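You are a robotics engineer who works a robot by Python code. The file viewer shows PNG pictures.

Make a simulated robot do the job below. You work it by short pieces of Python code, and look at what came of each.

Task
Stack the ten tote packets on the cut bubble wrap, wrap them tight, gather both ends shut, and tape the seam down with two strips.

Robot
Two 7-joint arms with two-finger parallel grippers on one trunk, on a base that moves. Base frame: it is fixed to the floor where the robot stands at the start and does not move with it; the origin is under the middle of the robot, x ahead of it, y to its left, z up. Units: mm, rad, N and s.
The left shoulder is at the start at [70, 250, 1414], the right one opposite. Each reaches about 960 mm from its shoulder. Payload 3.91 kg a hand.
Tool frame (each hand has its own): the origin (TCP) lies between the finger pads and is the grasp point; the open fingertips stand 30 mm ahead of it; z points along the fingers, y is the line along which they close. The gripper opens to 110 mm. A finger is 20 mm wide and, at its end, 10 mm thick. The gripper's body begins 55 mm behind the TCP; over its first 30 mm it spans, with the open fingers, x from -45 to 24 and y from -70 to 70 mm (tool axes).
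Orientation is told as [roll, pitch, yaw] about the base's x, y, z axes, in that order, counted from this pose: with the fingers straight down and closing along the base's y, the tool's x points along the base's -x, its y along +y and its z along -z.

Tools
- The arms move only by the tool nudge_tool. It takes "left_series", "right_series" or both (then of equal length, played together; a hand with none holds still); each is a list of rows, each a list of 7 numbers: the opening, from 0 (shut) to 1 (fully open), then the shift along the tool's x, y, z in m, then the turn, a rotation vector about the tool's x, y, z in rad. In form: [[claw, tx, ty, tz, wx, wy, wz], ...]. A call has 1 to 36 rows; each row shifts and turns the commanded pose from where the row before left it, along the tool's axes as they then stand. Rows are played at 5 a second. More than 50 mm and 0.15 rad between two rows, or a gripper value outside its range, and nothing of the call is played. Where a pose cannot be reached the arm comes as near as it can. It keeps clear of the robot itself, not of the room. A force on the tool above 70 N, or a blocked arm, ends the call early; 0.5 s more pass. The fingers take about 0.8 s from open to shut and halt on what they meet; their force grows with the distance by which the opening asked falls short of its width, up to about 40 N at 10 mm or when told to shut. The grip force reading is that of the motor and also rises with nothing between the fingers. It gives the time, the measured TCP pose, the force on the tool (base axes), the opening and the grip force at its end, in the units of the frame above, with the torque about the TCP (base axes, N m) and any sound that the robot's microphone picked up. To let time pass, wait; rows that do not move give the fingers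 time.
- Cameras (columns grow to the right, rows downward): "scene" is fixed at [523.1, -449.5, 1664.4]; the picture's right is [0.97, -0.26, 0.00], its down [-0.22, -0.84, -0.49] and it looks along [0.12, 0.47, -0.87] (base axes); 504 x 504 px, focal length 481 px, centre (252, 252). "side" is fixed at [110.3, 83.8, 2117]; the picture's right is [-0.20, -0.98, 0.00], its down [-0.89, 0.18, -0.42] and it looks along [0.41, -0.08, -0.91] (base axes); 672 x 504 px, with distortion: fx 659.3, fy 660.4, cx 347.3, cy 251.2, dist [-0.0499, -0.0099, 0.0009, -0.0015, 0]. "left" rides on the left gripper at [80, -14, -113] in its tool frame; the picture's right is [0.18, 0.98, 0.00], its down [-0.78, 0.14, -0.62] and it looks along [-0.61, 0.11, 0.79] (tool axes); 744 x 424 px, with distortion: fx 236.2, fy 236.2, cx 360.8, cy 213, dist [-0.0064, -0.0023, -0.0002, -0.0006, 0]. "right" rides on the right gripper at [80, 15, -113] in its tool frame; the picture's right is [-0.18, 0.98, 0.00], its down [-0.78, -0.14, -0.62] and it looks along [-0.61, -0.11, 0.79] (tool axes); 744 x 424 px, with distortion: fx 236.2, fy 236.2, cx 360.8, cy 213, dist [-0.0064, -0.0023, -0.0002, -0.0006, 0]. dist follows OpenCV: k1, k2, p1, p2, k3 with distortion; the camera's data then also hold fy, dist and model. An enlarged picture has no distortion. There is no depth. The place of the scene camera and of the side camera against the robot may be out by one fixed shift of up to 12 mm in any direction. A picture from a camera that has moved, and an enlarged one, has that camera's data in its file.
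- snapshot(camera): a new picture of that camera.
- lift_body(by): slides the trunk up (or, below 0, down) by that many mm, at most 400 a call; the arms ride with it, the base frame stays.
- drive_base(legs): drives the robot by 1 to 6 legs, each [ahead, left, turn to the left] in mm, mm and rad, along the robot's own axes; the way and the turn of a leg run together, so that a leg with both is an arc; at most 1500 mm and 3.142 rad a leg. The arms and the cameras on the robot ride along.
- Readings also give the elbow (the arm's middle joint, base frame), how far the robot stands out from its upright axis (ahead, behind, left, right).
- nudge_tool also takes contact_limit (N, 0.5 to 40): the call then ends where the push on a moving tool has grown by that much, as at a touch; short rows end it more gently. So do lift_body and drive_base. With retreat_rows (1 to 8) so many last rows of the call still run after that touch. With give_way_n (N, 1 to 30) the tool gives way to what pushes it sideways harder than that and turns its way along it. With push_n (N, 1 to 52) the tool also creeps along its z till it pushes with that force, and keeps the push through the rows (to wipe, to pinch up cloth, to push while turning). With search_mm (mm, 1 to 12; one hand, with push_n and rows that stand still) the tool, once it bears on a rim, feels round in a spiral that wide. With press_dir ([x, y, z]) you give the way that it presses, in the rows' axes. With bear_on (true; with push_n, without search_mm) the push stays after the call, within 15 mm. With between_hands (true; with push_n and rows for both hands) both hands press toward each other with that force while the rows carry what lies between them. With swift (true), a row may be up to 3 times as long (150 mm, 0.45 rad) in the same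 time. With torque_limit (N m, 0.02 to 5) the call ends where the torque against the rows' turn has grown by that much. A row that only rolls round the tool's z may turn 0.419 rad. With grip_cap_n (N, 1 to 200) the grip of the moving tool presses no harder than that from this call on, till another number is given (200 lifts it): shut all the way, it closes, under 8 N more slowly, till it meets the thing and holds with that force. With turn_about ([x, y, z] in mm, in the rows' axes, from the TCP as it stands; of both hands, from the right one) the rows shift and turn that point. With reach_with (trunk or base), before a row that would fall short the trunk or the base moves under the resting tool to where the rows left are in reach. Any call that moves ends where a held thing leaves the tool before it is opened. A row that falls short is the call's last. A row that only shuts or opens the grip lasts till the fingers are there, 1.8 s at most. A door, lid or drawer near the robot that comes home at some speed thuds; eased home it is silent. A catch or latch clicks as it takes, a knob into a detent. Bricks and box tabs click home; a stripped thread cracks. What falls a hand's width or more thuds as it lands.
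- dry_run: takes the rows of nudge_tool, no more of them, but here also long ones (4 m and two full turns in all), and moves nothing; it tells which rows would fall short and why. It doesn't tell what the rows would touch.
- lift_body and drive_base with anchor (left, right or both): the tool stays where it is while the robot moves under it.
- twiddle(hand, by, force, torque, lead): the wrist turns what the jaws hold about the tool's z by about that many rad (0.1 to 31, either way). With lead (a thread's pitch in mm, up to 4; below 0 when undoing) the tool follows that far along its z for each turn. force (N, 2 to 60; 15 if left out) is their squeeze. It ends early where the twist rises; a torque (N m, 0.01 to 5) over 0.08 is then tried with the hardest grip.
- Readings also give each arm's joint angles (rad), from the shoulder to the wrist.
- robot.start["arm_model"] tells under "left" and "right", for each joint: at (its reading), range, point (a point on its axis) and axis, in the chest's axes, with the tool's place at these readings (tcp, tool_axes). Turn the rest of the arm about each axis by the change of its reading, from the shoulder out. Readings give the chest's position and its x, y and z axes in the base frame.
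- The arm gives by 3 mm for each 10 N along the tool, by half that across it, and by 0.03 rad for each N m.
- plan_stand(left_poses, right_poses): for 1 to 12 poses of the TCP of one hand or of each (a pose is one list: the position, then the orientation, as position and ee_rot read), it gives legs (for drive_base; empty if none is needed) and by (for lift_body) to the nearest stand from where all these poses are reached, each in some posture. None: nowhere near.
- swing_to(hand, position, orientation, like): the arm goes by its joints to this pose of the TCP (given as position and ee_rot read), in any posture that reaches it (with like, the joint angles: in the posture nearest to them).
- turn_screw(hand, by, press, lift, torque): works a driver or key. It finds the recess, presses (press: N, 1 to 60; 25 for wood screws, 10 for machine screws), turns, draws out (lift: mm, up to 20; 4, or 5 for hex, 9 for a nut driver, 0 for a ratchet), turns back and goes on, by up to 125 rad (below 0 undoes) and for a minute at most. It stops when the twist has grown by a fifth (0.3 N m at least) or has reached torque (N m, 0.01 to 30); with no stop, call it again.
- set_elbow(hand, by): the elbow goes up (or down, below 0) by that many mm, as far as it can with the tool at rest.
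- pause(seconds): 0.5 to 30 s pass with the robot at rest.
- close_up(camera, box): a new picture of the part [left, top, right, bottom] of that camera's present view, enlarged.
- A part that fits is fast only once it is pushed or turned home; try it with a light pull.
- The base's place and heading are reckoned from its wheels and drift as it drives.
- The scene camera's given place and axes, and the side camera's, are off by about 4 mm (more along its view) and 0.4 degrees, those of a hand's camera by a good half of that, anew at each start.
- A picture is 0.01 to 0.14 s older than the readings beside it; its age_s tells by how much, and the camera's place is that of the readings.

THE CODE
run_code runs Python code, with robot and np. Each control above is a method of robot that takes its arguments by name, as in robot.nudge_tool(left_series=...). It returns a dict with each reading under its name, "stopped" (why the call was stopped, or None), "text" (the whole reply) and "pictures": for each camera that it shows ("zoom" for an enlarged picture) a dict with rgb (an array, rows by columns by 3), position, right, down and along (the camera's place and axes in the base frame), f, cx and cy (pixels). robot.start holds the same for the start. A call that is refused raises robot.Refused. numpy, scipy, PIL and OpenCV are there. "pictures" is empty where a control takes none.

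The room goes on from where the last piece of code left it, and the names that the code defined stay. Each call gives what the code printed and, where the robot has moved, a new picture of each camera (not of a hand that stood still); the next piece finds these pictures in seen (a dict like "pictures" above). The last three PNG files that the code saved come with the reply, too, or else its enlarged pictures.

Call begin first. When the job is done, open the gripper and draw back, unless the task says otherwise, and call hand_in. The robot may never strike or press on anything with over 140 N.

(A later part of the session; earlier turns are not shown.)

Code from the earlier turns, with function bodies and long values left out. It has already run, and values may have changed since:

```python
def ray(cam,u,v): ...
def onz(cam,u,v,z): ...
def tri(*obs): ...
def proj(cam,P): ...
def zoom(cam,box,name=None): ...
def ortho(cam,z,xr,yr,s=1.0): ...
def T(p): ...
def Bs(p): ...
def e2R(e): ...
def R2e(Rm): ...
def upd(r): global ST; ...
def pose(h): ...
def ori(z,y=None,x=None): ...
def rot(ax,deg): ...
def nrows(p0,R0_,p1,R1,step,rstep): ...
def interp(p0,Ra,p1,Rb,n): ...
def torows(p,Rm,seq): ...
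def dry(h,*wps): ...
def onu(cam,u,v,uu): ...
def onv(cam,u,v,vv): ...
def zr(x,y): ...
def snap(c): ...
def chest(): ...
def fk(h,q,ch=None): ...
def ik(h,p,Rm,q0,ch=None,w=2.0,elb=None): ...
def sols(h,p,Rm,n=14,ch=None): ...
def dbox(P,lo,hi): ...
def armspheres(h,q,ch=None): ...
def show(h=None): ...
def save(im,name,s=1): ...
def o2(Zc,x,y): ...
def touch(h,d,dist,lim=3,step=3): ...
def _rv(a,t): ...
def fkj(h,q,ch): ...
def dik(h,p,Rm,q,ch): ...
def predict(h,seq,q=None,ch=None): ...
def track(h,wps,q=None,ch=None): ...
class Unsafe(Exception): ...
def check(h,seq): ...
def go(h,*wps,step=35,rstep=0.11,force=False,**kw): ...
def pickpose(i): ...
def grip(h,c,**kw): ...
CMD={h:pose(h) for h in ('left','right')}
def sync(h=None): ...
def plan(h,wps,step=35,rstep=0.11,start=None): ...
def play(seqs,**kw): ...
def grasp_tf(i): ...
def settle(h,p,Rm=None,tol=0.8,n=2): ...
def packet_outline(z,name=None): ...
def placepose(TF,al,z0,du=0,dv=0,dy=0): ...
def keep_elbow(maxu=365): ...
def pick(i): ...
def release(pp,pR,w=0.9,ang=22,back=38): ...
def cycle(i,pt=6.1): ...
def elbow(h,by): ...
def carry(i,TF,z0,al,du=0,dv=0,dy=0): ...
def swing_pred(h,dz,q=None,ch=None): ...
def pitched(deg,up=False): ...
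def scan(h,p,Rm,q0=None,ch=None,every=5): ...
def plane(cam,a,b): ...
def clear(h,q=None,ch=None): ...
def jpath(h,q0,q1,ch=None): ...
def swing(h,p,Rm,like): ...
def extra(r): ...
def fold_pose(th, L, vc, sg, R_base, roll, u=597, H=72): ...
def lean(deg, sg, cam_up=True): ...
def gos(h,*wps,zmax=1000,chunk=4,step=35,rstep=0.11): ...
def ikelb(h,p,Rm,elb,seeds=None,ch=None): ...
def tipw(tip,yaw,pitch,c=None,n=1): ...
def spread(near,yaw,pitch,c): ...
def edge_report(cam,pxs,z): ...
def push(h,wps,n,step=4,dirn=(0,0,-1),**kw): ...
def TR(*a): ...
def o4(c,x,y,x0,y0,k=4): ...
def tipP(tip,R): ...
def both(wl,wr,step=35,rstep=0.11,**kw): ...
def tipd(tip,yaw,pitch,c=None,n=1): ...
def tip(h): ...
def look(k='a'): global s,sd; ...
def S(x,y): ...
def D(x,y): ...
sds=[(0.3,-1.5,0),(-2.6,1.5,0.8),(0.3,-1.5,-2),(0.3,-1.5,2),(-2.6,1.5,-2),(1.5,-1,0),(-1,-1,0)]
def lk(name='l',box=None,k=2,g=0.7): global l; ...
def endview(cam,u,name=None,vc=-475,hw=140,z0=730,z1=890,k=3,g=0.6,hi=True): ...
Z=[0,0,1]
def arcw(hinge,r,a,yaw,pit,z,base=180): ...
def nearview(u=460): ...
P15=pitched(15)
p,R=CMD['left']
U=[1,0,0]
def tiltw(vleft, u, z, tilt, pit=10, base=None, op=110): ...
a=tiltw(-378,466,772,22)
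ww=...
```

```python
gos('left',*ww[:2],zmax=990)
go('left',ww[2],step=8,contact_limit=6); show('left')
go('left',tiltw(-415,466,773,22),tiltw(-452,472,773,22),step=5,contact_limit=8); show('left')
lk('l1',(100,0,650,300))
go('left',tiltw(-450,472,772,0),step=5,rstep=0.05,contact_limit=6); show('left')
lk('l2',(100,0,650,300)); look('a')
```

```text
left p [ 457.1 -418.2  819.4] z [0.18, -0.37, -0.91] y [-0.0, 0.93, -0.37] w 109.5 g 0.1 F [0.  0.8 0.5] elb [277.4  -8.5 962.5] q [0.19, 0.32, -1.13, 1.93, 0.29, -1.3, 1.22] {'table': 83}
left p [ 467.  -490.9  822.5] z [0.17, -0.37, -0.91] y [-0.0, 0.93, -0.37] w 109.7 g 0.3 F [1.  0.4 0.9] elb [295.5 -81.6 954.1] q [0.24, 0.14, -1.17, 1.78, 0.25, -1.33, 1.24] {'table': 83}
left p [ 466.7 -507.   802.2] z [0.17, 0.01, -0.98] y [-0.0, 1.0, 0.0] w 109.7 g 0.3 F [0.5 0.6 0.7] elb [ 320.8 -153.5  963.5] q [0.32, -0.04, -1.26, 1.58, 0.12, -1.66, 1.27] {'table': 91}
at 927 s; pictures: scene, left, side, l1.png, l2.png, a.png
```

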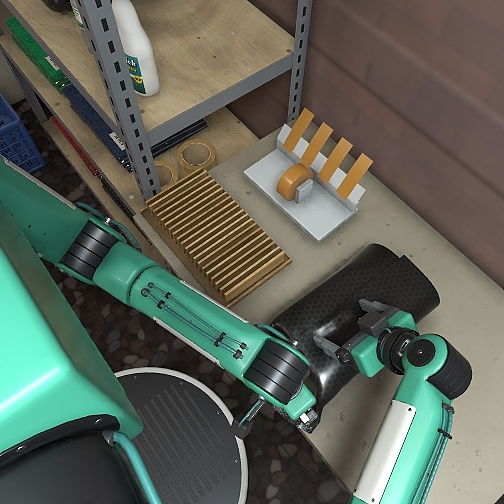

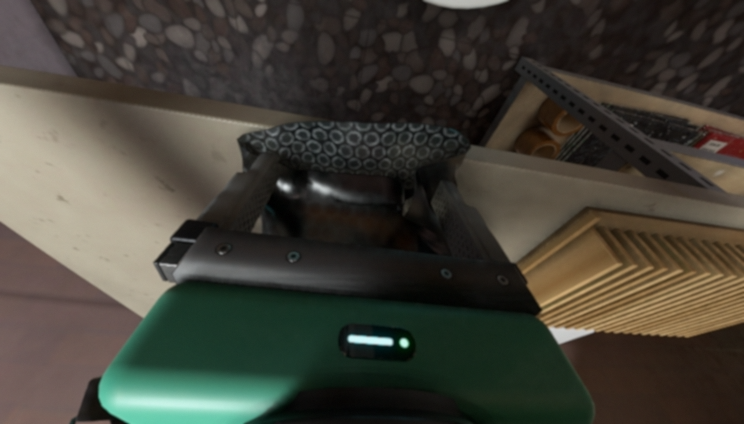

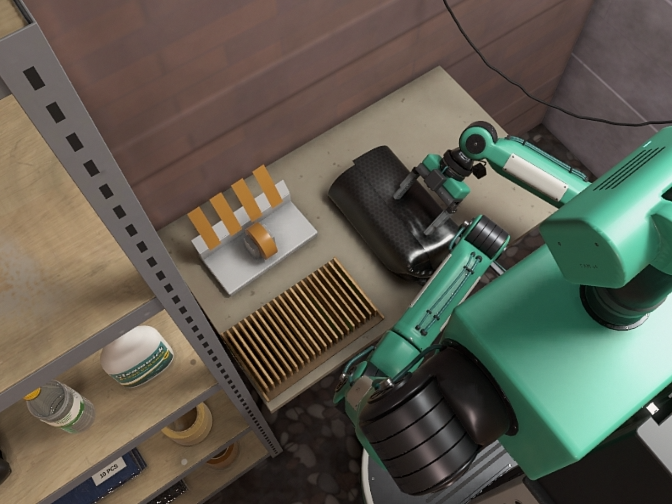

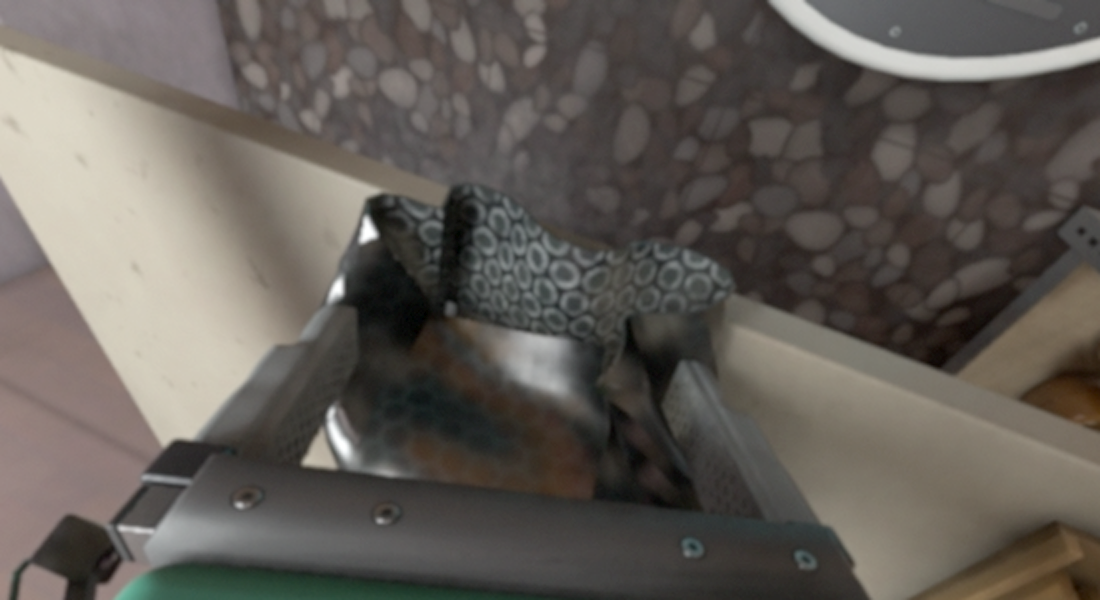

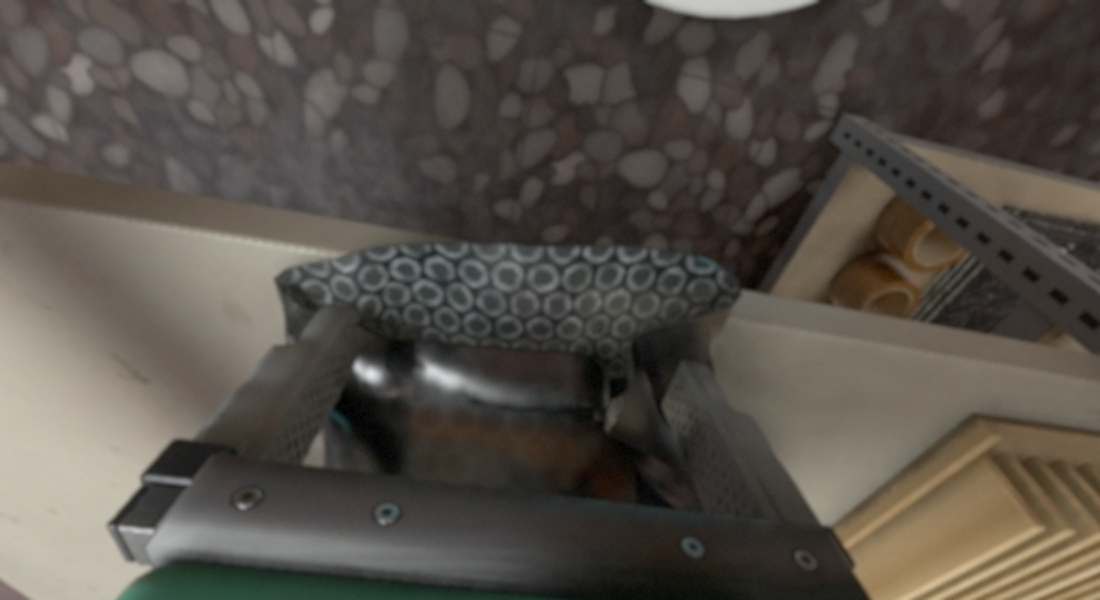

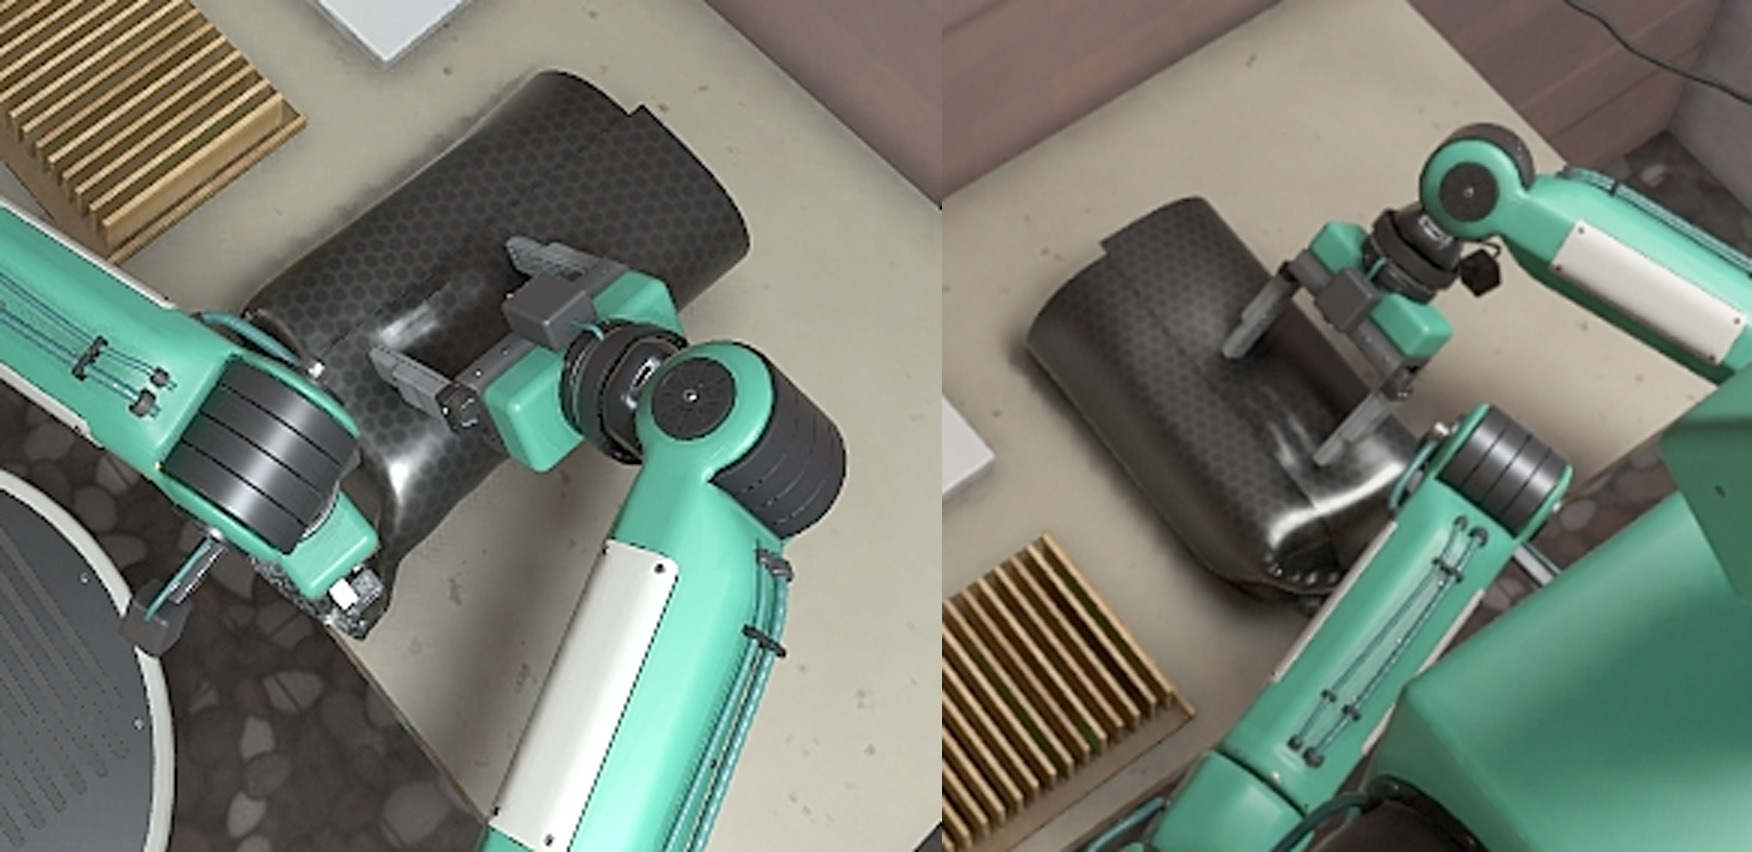

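```python
go('left',tiltw(-448,472,774,25),step=6,rstep=0.06)
go('left',tiltw(-400,464,776,25),tiltw(-390,455,835,22),step=10)
nearview(); show('left'); show('right')
```

```text
left p [ 379.6 -465.9  852.3] z [0.79, 0.0, -0.62] y [-0.0, 1.0, 0.0] w 109.7 g 0.0 F [ 0.5 -0.3  0.4] elb [246.8 -95.6 940.4] q [0.14, 0.1, -1.61, 1.81, -0.79, -1.7, 1.5] {}
right p [ 608.5 -502.5  866.1] z [0.0, 0.71, -0.7] y [-1.0, 0.0, -0.0] w 98.3 g 0.0 F [1.1 0.8 6.4] elb [ 264.8 -778.1  972.6] q [0.14, 0.42, -0.38, 1.72, 1.18, -1.37, -1.2] {'table': 102}
at 935 s; pictures: scene, left, side, a.png, e.png
```

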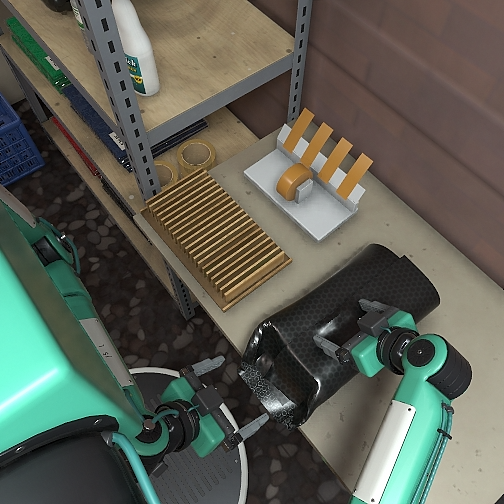

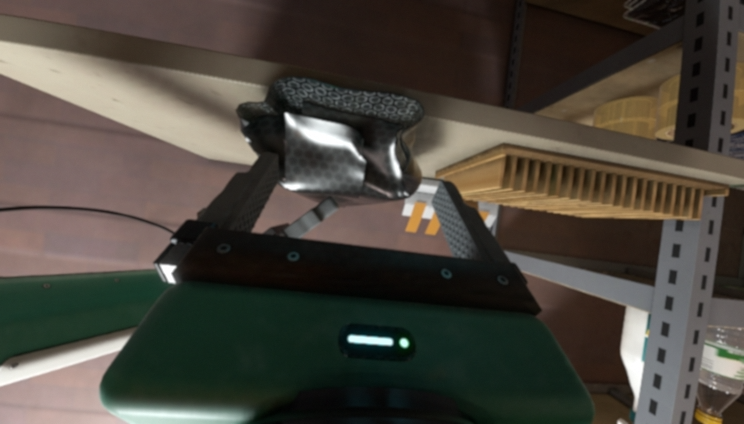

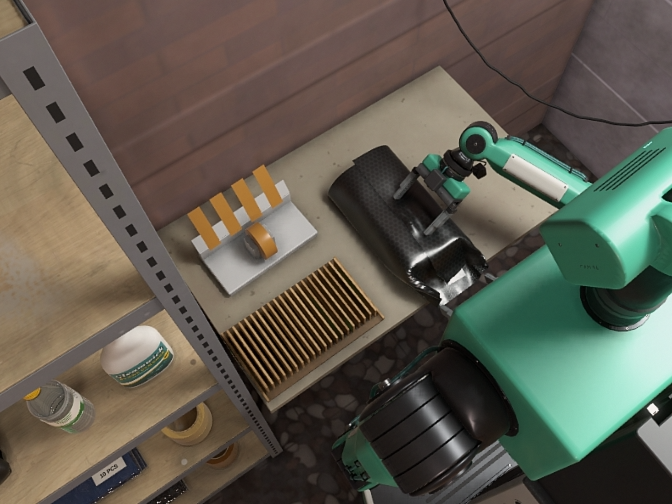

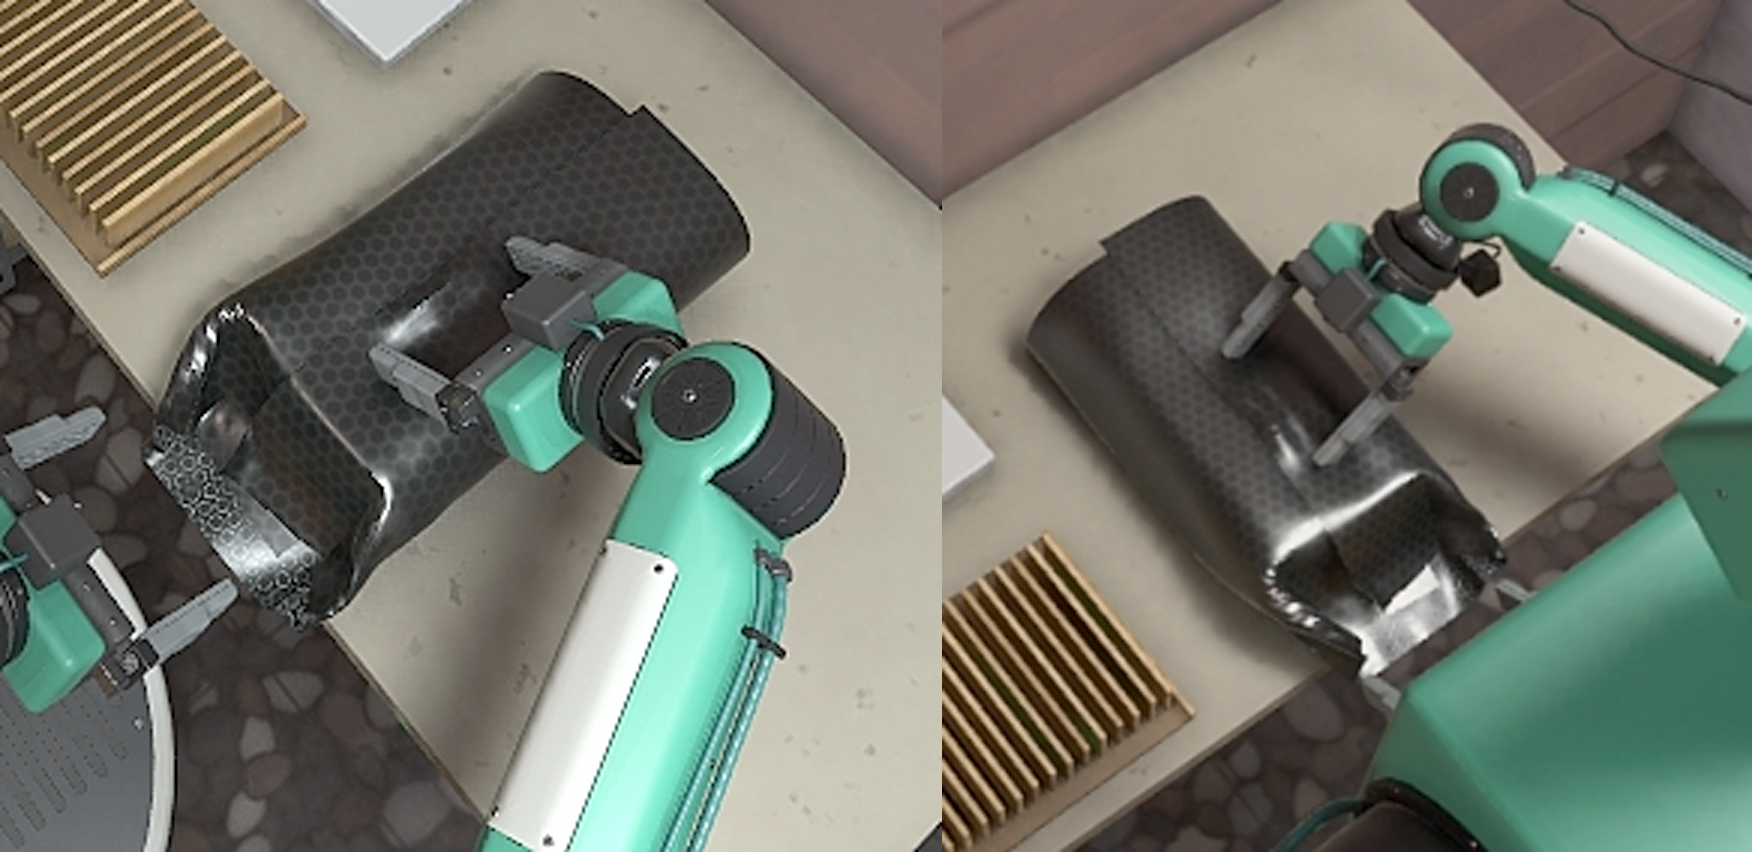

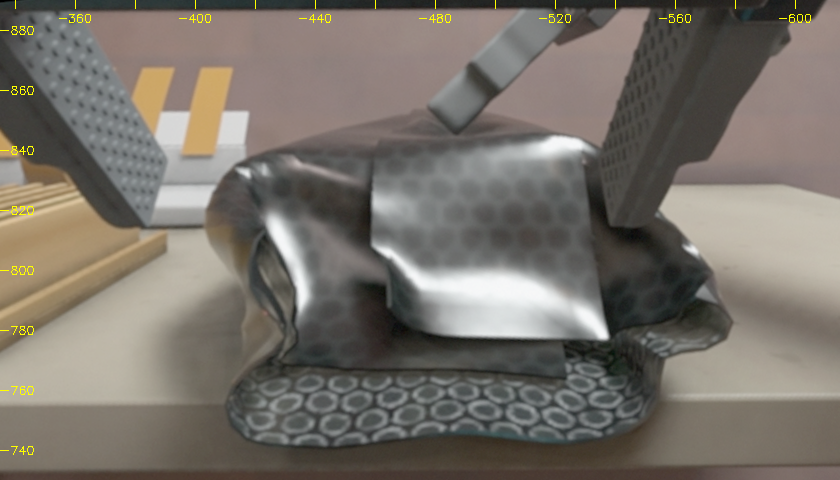

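```python
ww=[([400,-510,905],pitched(30),1.0),tiltw(-592,458,835,-25,14),tiltw(-592,462,773,-25,14),tiltw(-540,466,773,-25,12),tiltw(-495,474,773,-25,12)]
q=track('left',ww)
```

```text
[ 400. -510.  905.] err 0.0 [0.14, -0.07, -1.37, 1.88, -0.4, -1.85, 1.24] elb [ 252.8 -165.8  942.7] wr [ 305.  -510.1 1069.6] {}
   [ 450.7 -554.5  884.6] err 29.0 [0.11, -0.37, -1.1, 1.42, -0.52, -1.98, 0.91] elb [ 242.  -280.8  972.7] wr [ 398.3 -610.3 1038.8] {}
   [ 454.7 -554.5  822.6] err 12.5 [0.25, -0.37, -1.22, 1.21, -0.29, -1.95, 1.1] elb [ 289.  -281.7  982.8] wr [ 408.8 -632.3  989.6] {'table': 80}
   [ 459.8 -502.6  822.8] err 0.0 [0.13, -0.3, -1.07, 1.38, -0.44, -1.97, 0.94] elb [ 251.8 -252.3  962.7] wr [ 420.3 -581.1  991.3] {'table': 80}
   [ 467.8 -457.6  822.8] err 0.0 [0.1, -0.21, -1.03, 1.5, -0.46, -1.97, 0.87] elb [ 241.  -218.9  950.9] wr [ 428.3 -536.1  991.3] {'table': 80}
at 935 s; pictures: none, as the robot has not moved
```

```python
ww=[([400,-510,900],pitched(35),0.72),(tipP([458,-553,850],P15),P15),(tipP([463,-553,774],P15),)]
gos('left',*ww[:2],zmax=990)
go('left',ww[2],step=6,contact_limit=8); show('left')
lk('l1',(100,0,650,300))
```

```text
left p [ 455.1 -552.5  801.8] z [0.26, -0.0, -0.97] y [-0.0, 1.0, -0.0] w 79.7 g 0.1 F [0.8 1.2 0.2] elb [ 371.1 -181.9  983.6] q [0.46, -0.11, -1.48, 1.48, 0.19, -1.61, 1.49] {'table': 91}
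at 945 s; pictures: scene, left, side, l1.png
```

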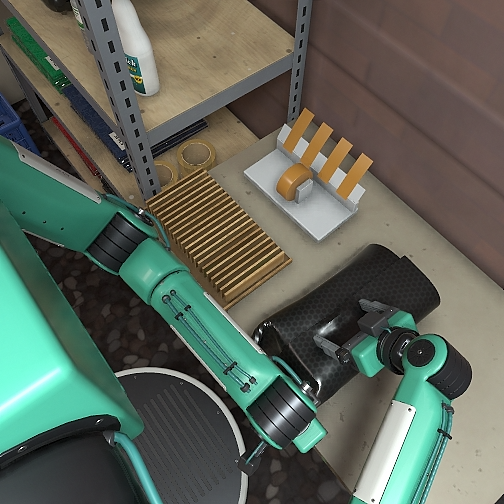

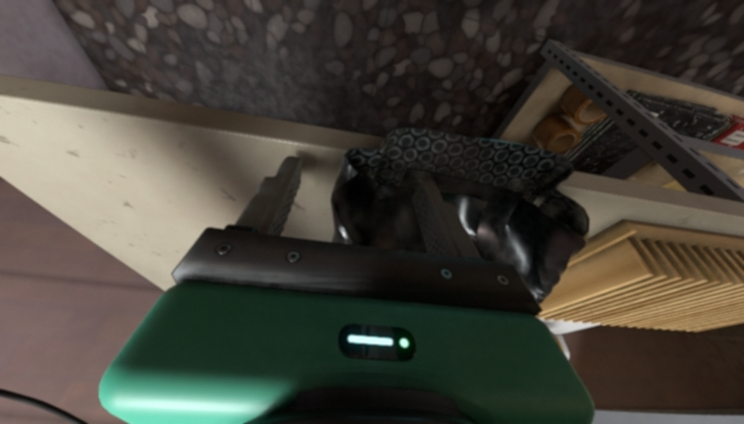

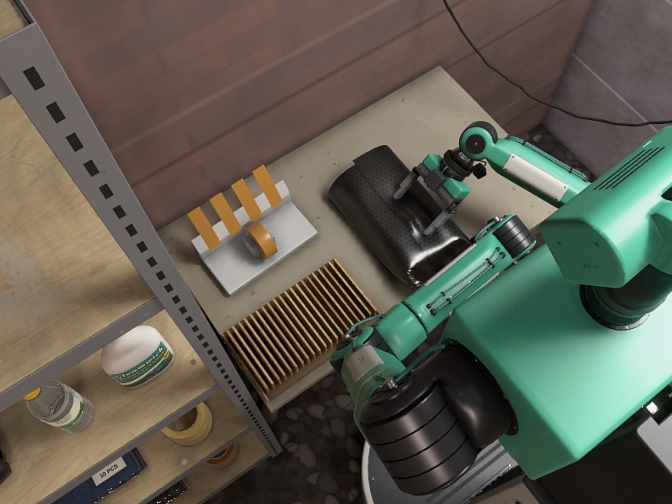

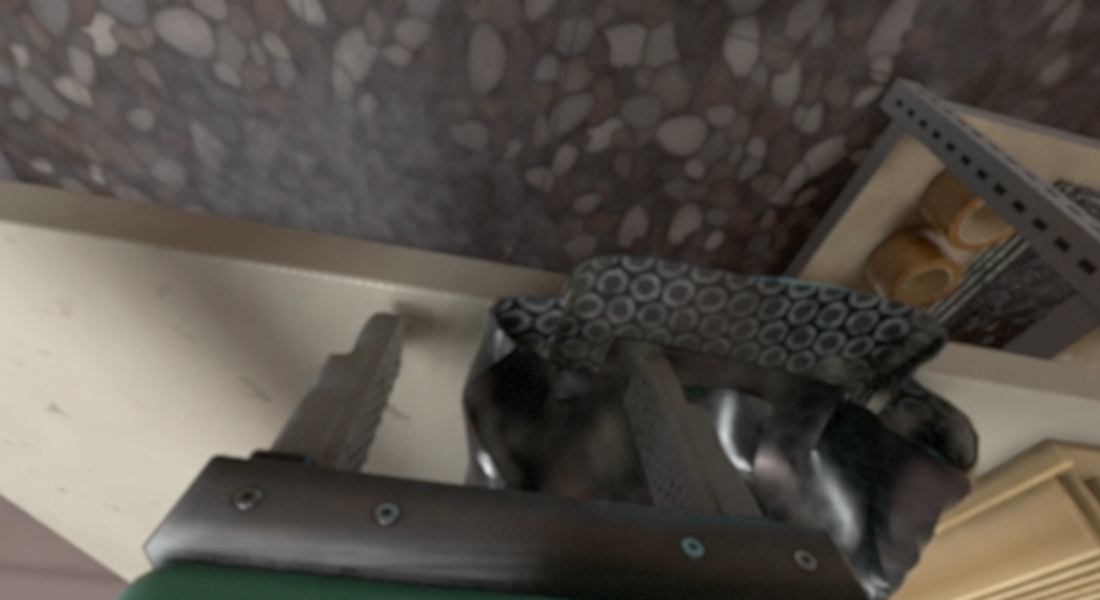

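```python
go('left',(tipP([468,-548,774],P15),),step=4)
grip('left',0.0); show('left')
ww=[arcw((514,-546),46,-15,-10,12,777),arcw((514,-546),48,-32,-22,9,777),arcw((514,-546),52,-50,-35,6,778),arcw((514,-546),59,-60,-40,6,779)]
go('left',*ww,step=4,rstep=0.05,contact_limit=8); show('left'); show('right'); print(tip('left'))
lk('l2',(100,0,744,300))
grip('left',0.14)
p,R=CMD['left']
go('left',(p+[-3,-1,30],),(p+[-14,-2,80],),step=10)
nearview()
```

```text
left p [ 461.4 -548.9  801.6] z [0.26, 0.0, -0.97] y [-0.0, 1.0, -0.0] w 6.6 g 14.3 F [ 0.8 -1.2  0.2] elb [ 374.4 -177.3  984. ] q [0.47, -0.1, -1.48, 1.49, 0.19, -1.61, 1.49] {'table': 90}
left p [ 482.6 -492.6  809.9] z [0.08, -0.07, -0.99] y [0.64, 0.77, -0.0] w 6.5 g 14.1 F [ 0.9 -0.9  1. ] elb [ 433.8 -110.2 1017.3] q [0.64, 0.07, -1.53, 1.61, 0.57, -1.5, 0.83] {'shelf': 68, 'table': 99}
right p [ 608.8 -502.4  865.9] z [0.01, 0.71, -0.7] y [-1.0, 0.0, -0.0] w 98.4 g 0.1 F [0.5 0.2 7.3] elb [ 262.5 -779.1  973.9] q [0.14, 0.42, -0.38, 1.73, 1.18, -1.37, -1.2] {'table': 103}
[ 485.  -494.8  780.1]
at 962 s; pictures: scene, left, side, l2.png, a.png, e.png
```

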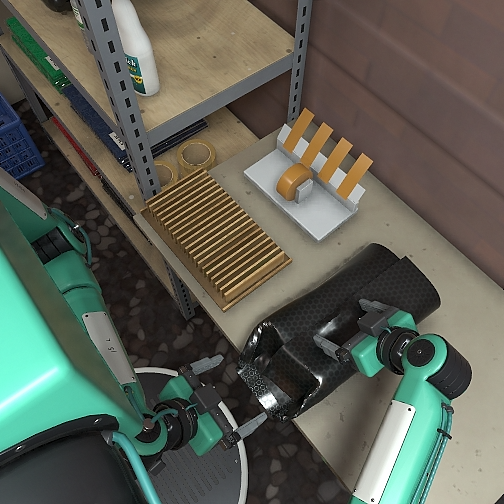

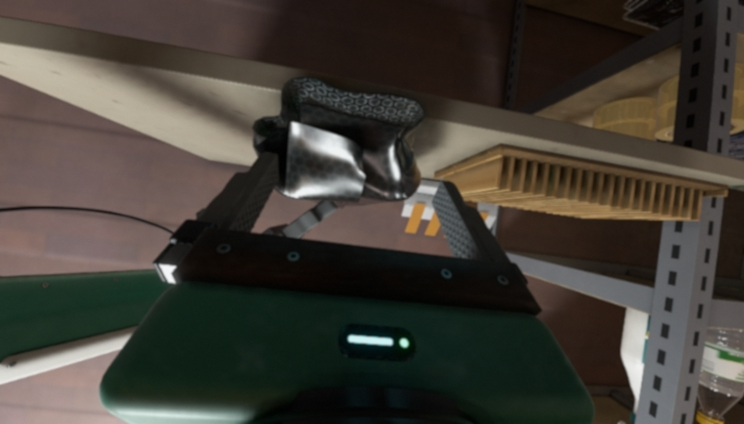

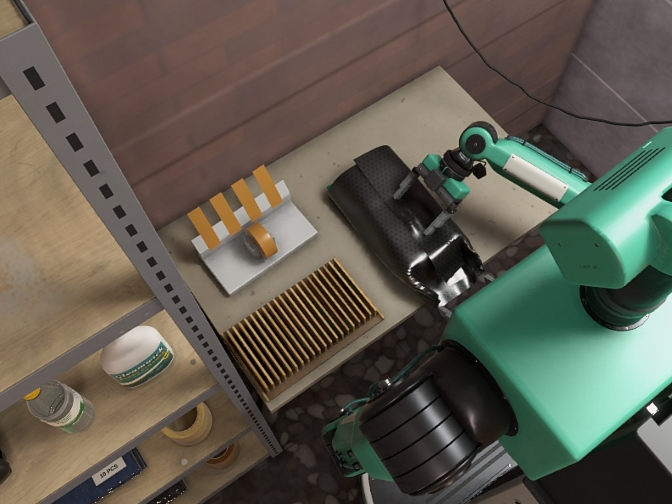

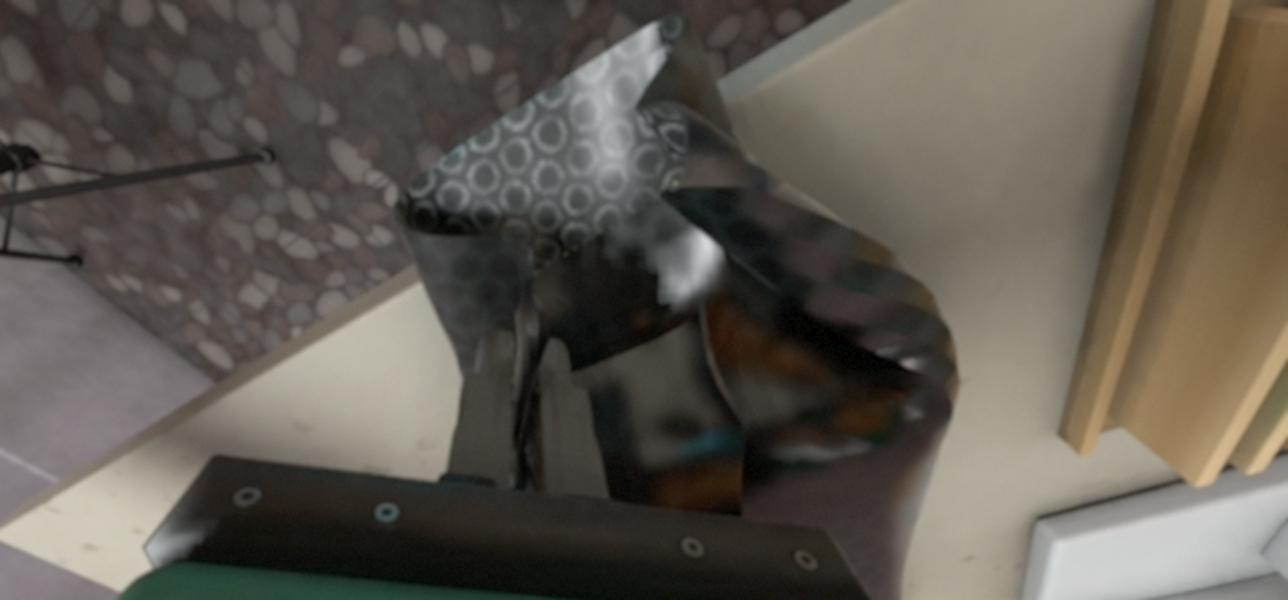

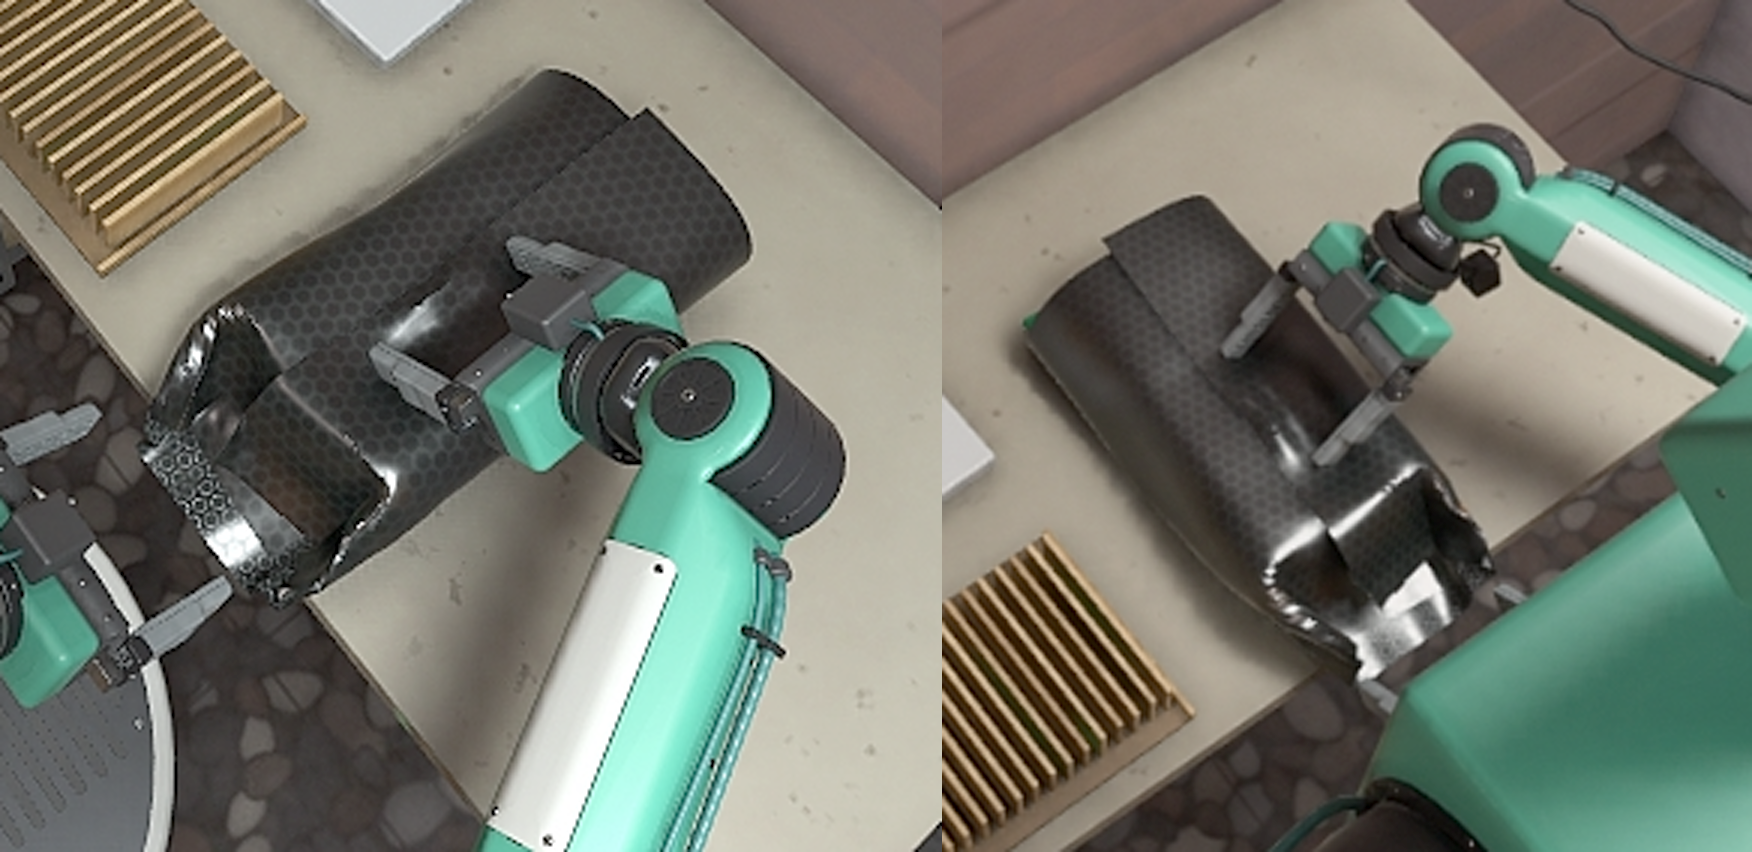

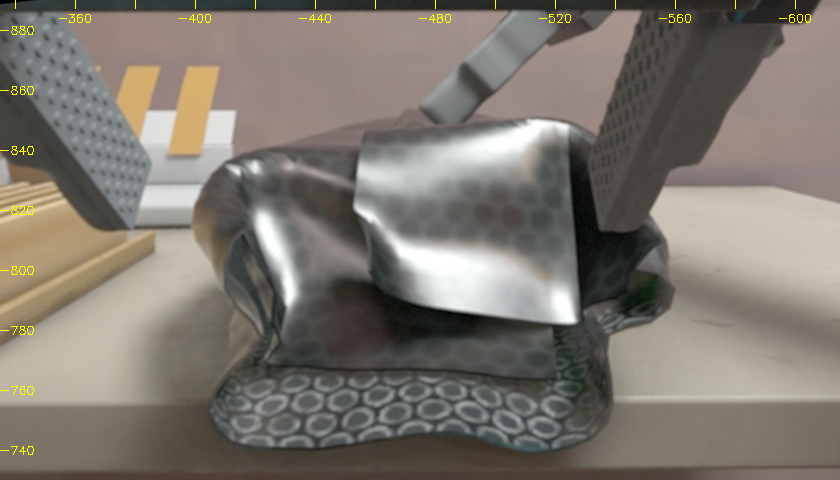

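```python
zoom('side',[315,130,405,220],'z1.png')
zoom('scene',[345,225,455,335],'z2.png')
show('right')
FAR=pitched(0.01,True)
ww=[([450,-400,930],pitched(20)),([560,-380,930],rot(Z,-90)@pitched(0.01)),([720,-400,930],rot(Z,-135)@pitched(0.01)),([800,-440,900],FAR),([830,-468,880],FAR),([830,-468,797],FAR)]
q=track('left',ww)
```

```text
right p [ 608.6 -502.3  865.9] z [0.01, 0.71, -0.7] y [-1.0, 0.0, -0.01] w 98.4 g 0.4 F [2.  0.3 6.6] elb [ 263.4 -774.7  975.5] q [0.14, 0.42, -0.38, 1.72, 1.17, -1.37, -1.2] {'table': 101}
   [ 450. -400.  930.] err 0.0 [0.28, 0.17, -1.21, 2.13, 0.0, -1.95, 1.22] elb [310.8 -70.8 955.5] wr [ 385.  -400.  1108.6] {}
   [ 560. -380.  930.] err 0.0 [0.78, 0.29, -1.28, 1.84, 0.84, -1.76, -0.21] elb [ 470.6  -24.8 1063.3] wr [ 560.  -379.9 1120. ] {'shelf': -23}
   [ 720. -400.  930.] err 0.0 [1.04, 0.15, -1.35, 1.31, 1.03, -1.55, -1.25] elb [ 537.6  -77.8 1136.9] wr [ 720.1 -399.9 1120. ] {'shelf': -26}
   [ 800. -440.  900.] err 0.0 [1.13, -0.09, -1.43, 0.76, 1.13, -1.38, -2.28] elb [ 551.8 -176.3 1168.7] wr [ 800.1 -439.9 1090. ] {'shelf': 29, 'wall': 34}
   [ 830. -468.  880.] err 7.4 [1.17, -0.3, -1.53, 0.35, 1.29, -1.25, -2.46] elb [ 540.1 -256.1 1191.9] wr [ 823.4 -462.6 1071.9] {'wall': 9}
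   [ 830. -468.  797.] err 35.5 [0.98, -0.3, -1.1, 0.35, 0.77, -1.19, -2.5] elb [ 510.4 -254.  1132.8] wr [ 796.  -449.3 1000.3] {'wall': 17, 'table': 97}
at 962 s; pictures: z1.png, z2.png
```

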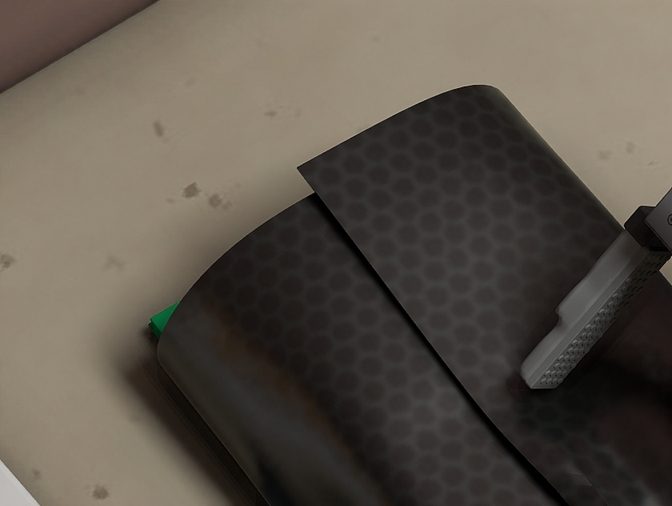

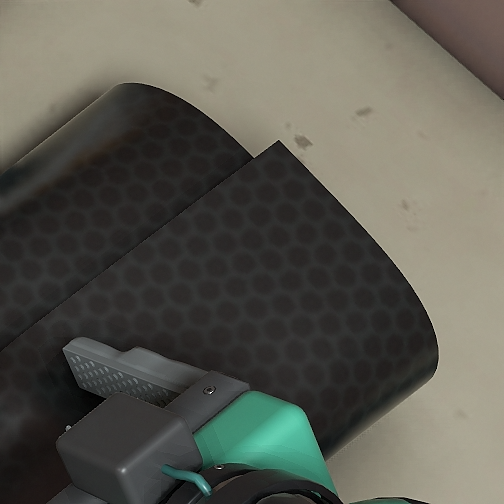

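```python
p=CMD['right'][0].copy()
go('right',(p+[0,0,6.5],),step=1.5); show('right'); print(tip('right'))
def oz(zv,xv): return ori(zv,x=xv)
RL=oz([0.15,-0.6,-0.8],[1,0,0])
for p_,R_ in [([790,-440,890],RL),([800,-440,880],oz([0.2,-0.5,-0.85],[1,0,0]))]:
    print(p_,'cam',np.array(p_)+R_@np.array([80,-14,-113])); ikelb('left',np.array(p_,float),R_,np.array([430,-120,1000]),seeds=sds)
```

```text
right p [ 607.3 -501.9  868.4] z [0.0, 0.71, -0.71] y [-1.0, 0.0, 0.0] w 98.3 g 0.3 F [-0.6  0.1  0. ] elb [ 264.3 -773.8  974.6] q [0.14, 0.43, -0.38, 1.73, 1.17, -1.38, -1.18] {'table': 107}
[ 607.4 -480.6  847.2]
[790, -440, 890] cam [ 852.4 -354.6  980.5]
     [0.67, 0.02, -0.69, 1.11, 0.88, -1.16, -2.57] elb [ 451.4 -125.  1031.6] {'shelf': 74, 'wall': 62}
     [0.64, -0.02, -0.61, 1.11, -2.32, 1.2, 0.53] elb [ 443.5 -138.1 1025.5] {'shelf': 89, 'wall': 62}
[800, -440, 880] cam [ 855.9 -363.7  982.1]
     [0.68, -0.01, -0.71, 1.08, 0.74, -1.16, -2.52] elb [ 456.2 -136.6 1036.2] {'shelf': 84, 'wall': 59}
     [0.66, -0.04, -0.65, 1.08, -2.45, 1.19, 0.59] elb [ 449.9 -146.3 1031.4] {'shelf': 95, 'wall': 59}
at 963 s; pictures: scene, side
```

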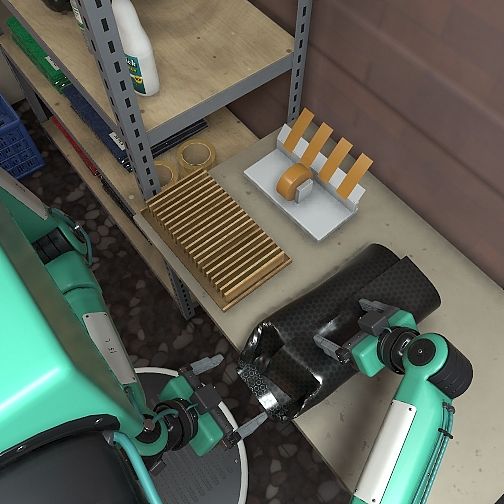

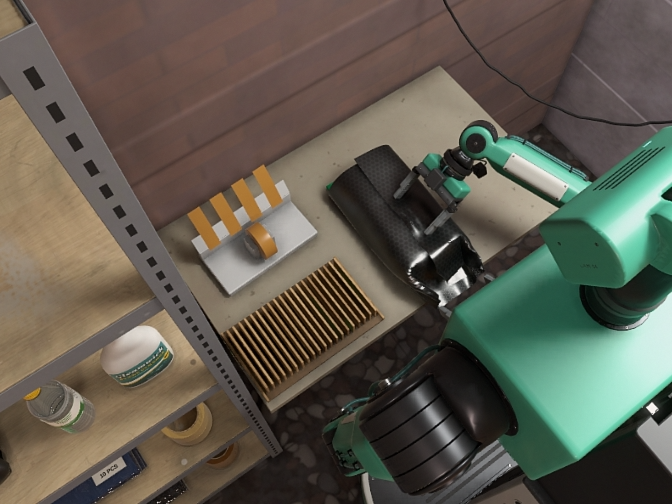

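```python
RL=oz([0.2,-0.5,-0.85],[1,0,0])
gos('left',([440,-430,920],pitched(25),0.3),([540,-410,920],oz([0.25,-0.3,-0.92],[-0.5,1,0])),zmax=960,chunk=2); show('left')
gos('left',([660,-405,920],oz([0.25,-0.4,-0.88],[0.6,1,0])),zmax=980,chunk=2); show('left')
gos('left',([800,-430,900],RL),zmax=1020,chunk=2); show('left')
lk()
```

```text
left p [ 540.2 -410.1  920.9] z [0.25, -0.3, -0.92] y [0.89, 0.44, 0.1] w 32.7 g 0.1 F [ 0.6 -0.3 -0.1] elb [351.9 -29.  977.6] q [0.39, 0.27, -1.04, 2.01, 0.38, -1.55, 0.04] {'shelf': 84}
left p [ 659.8 -405.5  921.2] z [0.25, -0.4, -0.88] y [0.78, -0.46, 0.43] w 32.7 g 0.1 F [-0.6 -0.7  0.1] elb [377.8 -59.6 985. ] q [0.44, 0.18, -0.8, 1.74, 0.52, -1.42, -1.27] {'shelf': 73}
left p [ 800.1 -430.8  898.7] z [0.2, -0.5, -0.84] y [0.0, -0.86, 0.51] w 32.7 g 0.0 F [-0.4 -0.2  0.2] elb [ 453.9 -134.7 1027.6] q [0.66, -0.0, -0.65, 1.17, 0.7, -1.24, -2.52] {'shelf': 83, 'wall': 61}
at 986 s; pictures: scene, left, side, l.png
```

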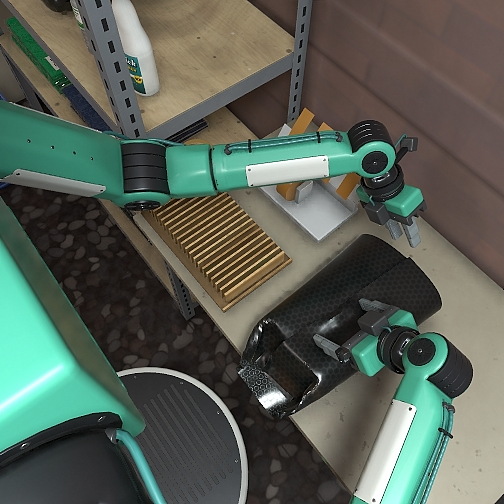

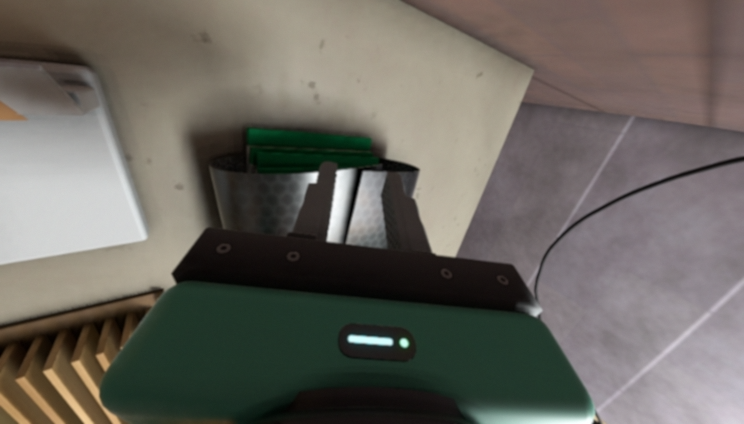

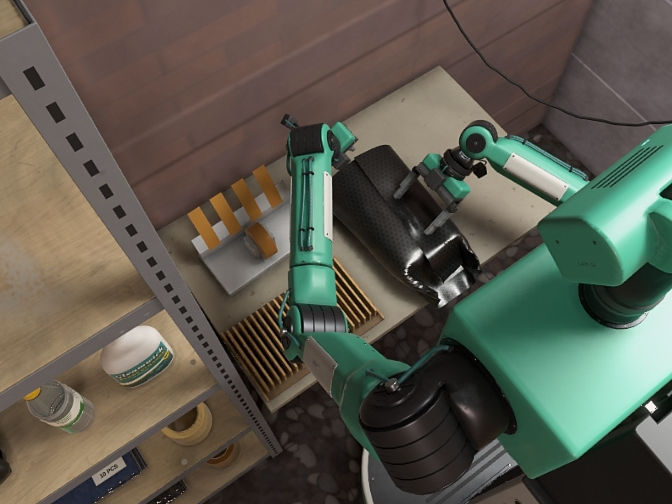

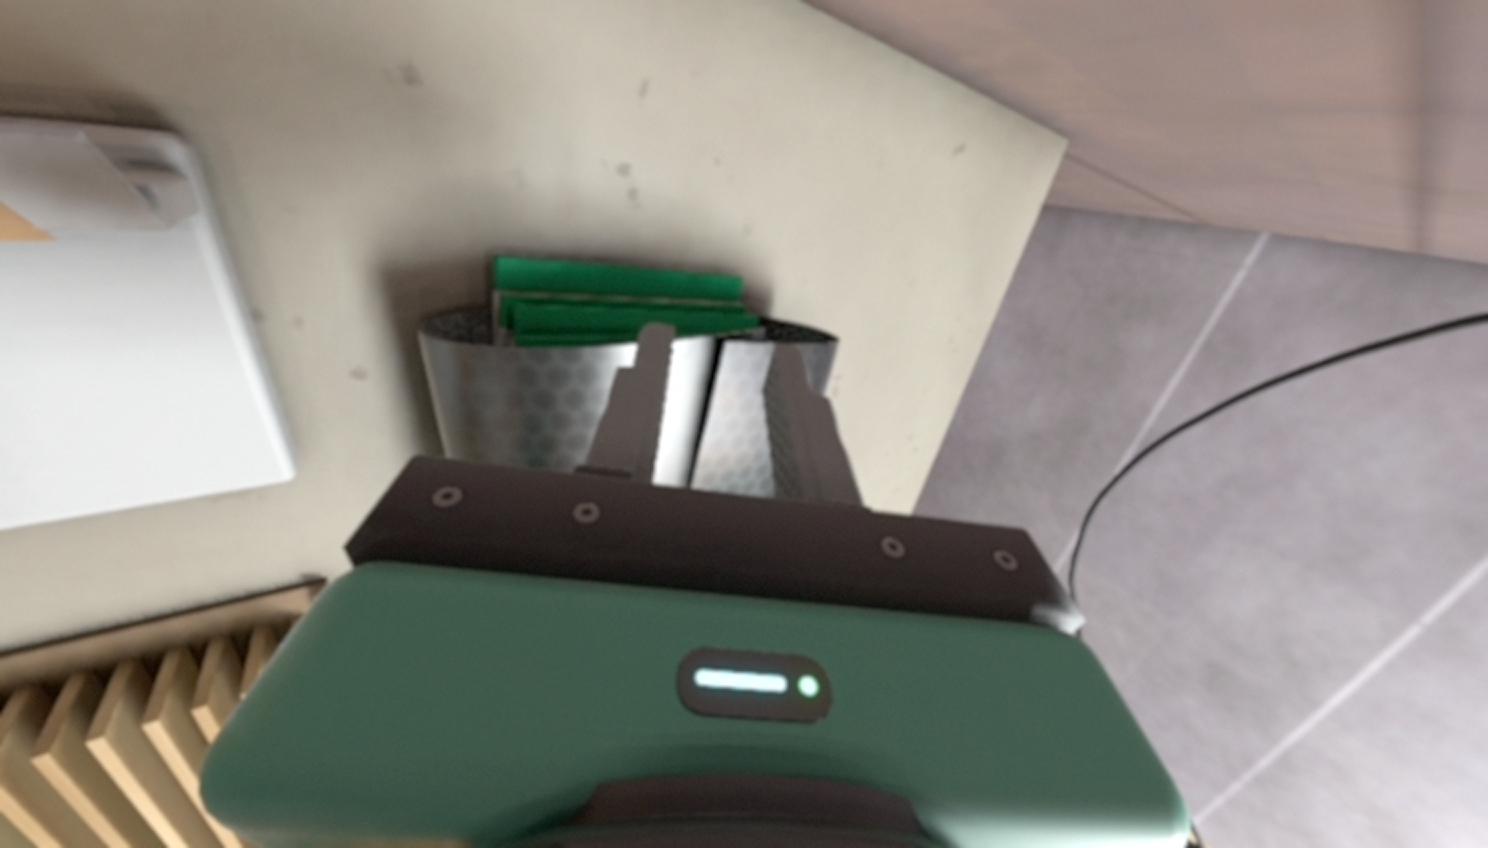

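```python
RL2=oz([0.25,-0.6,-0.76],[1,0,0])
q=track('left',[([838,-440,880],RL2,0.9)])
go('left',([838,-440,880],RL2,0.9)); show('left')
lk(); zf=zoom('left',[230,110,480,250],'z1.png'); look('a')
```

```text
[ 838. -440.  880.] err 0.0 [0.7, -0.06, -0.58, 0.95, 0.81, -1.04, -2.69] elb [ 462.7 -153.9 1041.2] wr [ 790.6 -325.9 1024.3] {'shelf': 90, 'wall': 28, 'table': 116}
left p [ 834.7 -439.4  878.4] z [0.25, -0.6, -0.76] y [-0.0, -0.79, 0.62] w 99.2 g 0.1 F [-0.2 -0.8  1.2] elb [ 458.4 -148.1 1037.1] q [0.68, -0.05, -0.59, 0.98, 0.81, -1.05, -2.67] {'shelf': 97, 'table': 116, 'wall': 33}
at 987 s; pictures: scene, left, side, l.png, z1.png, a.png
```

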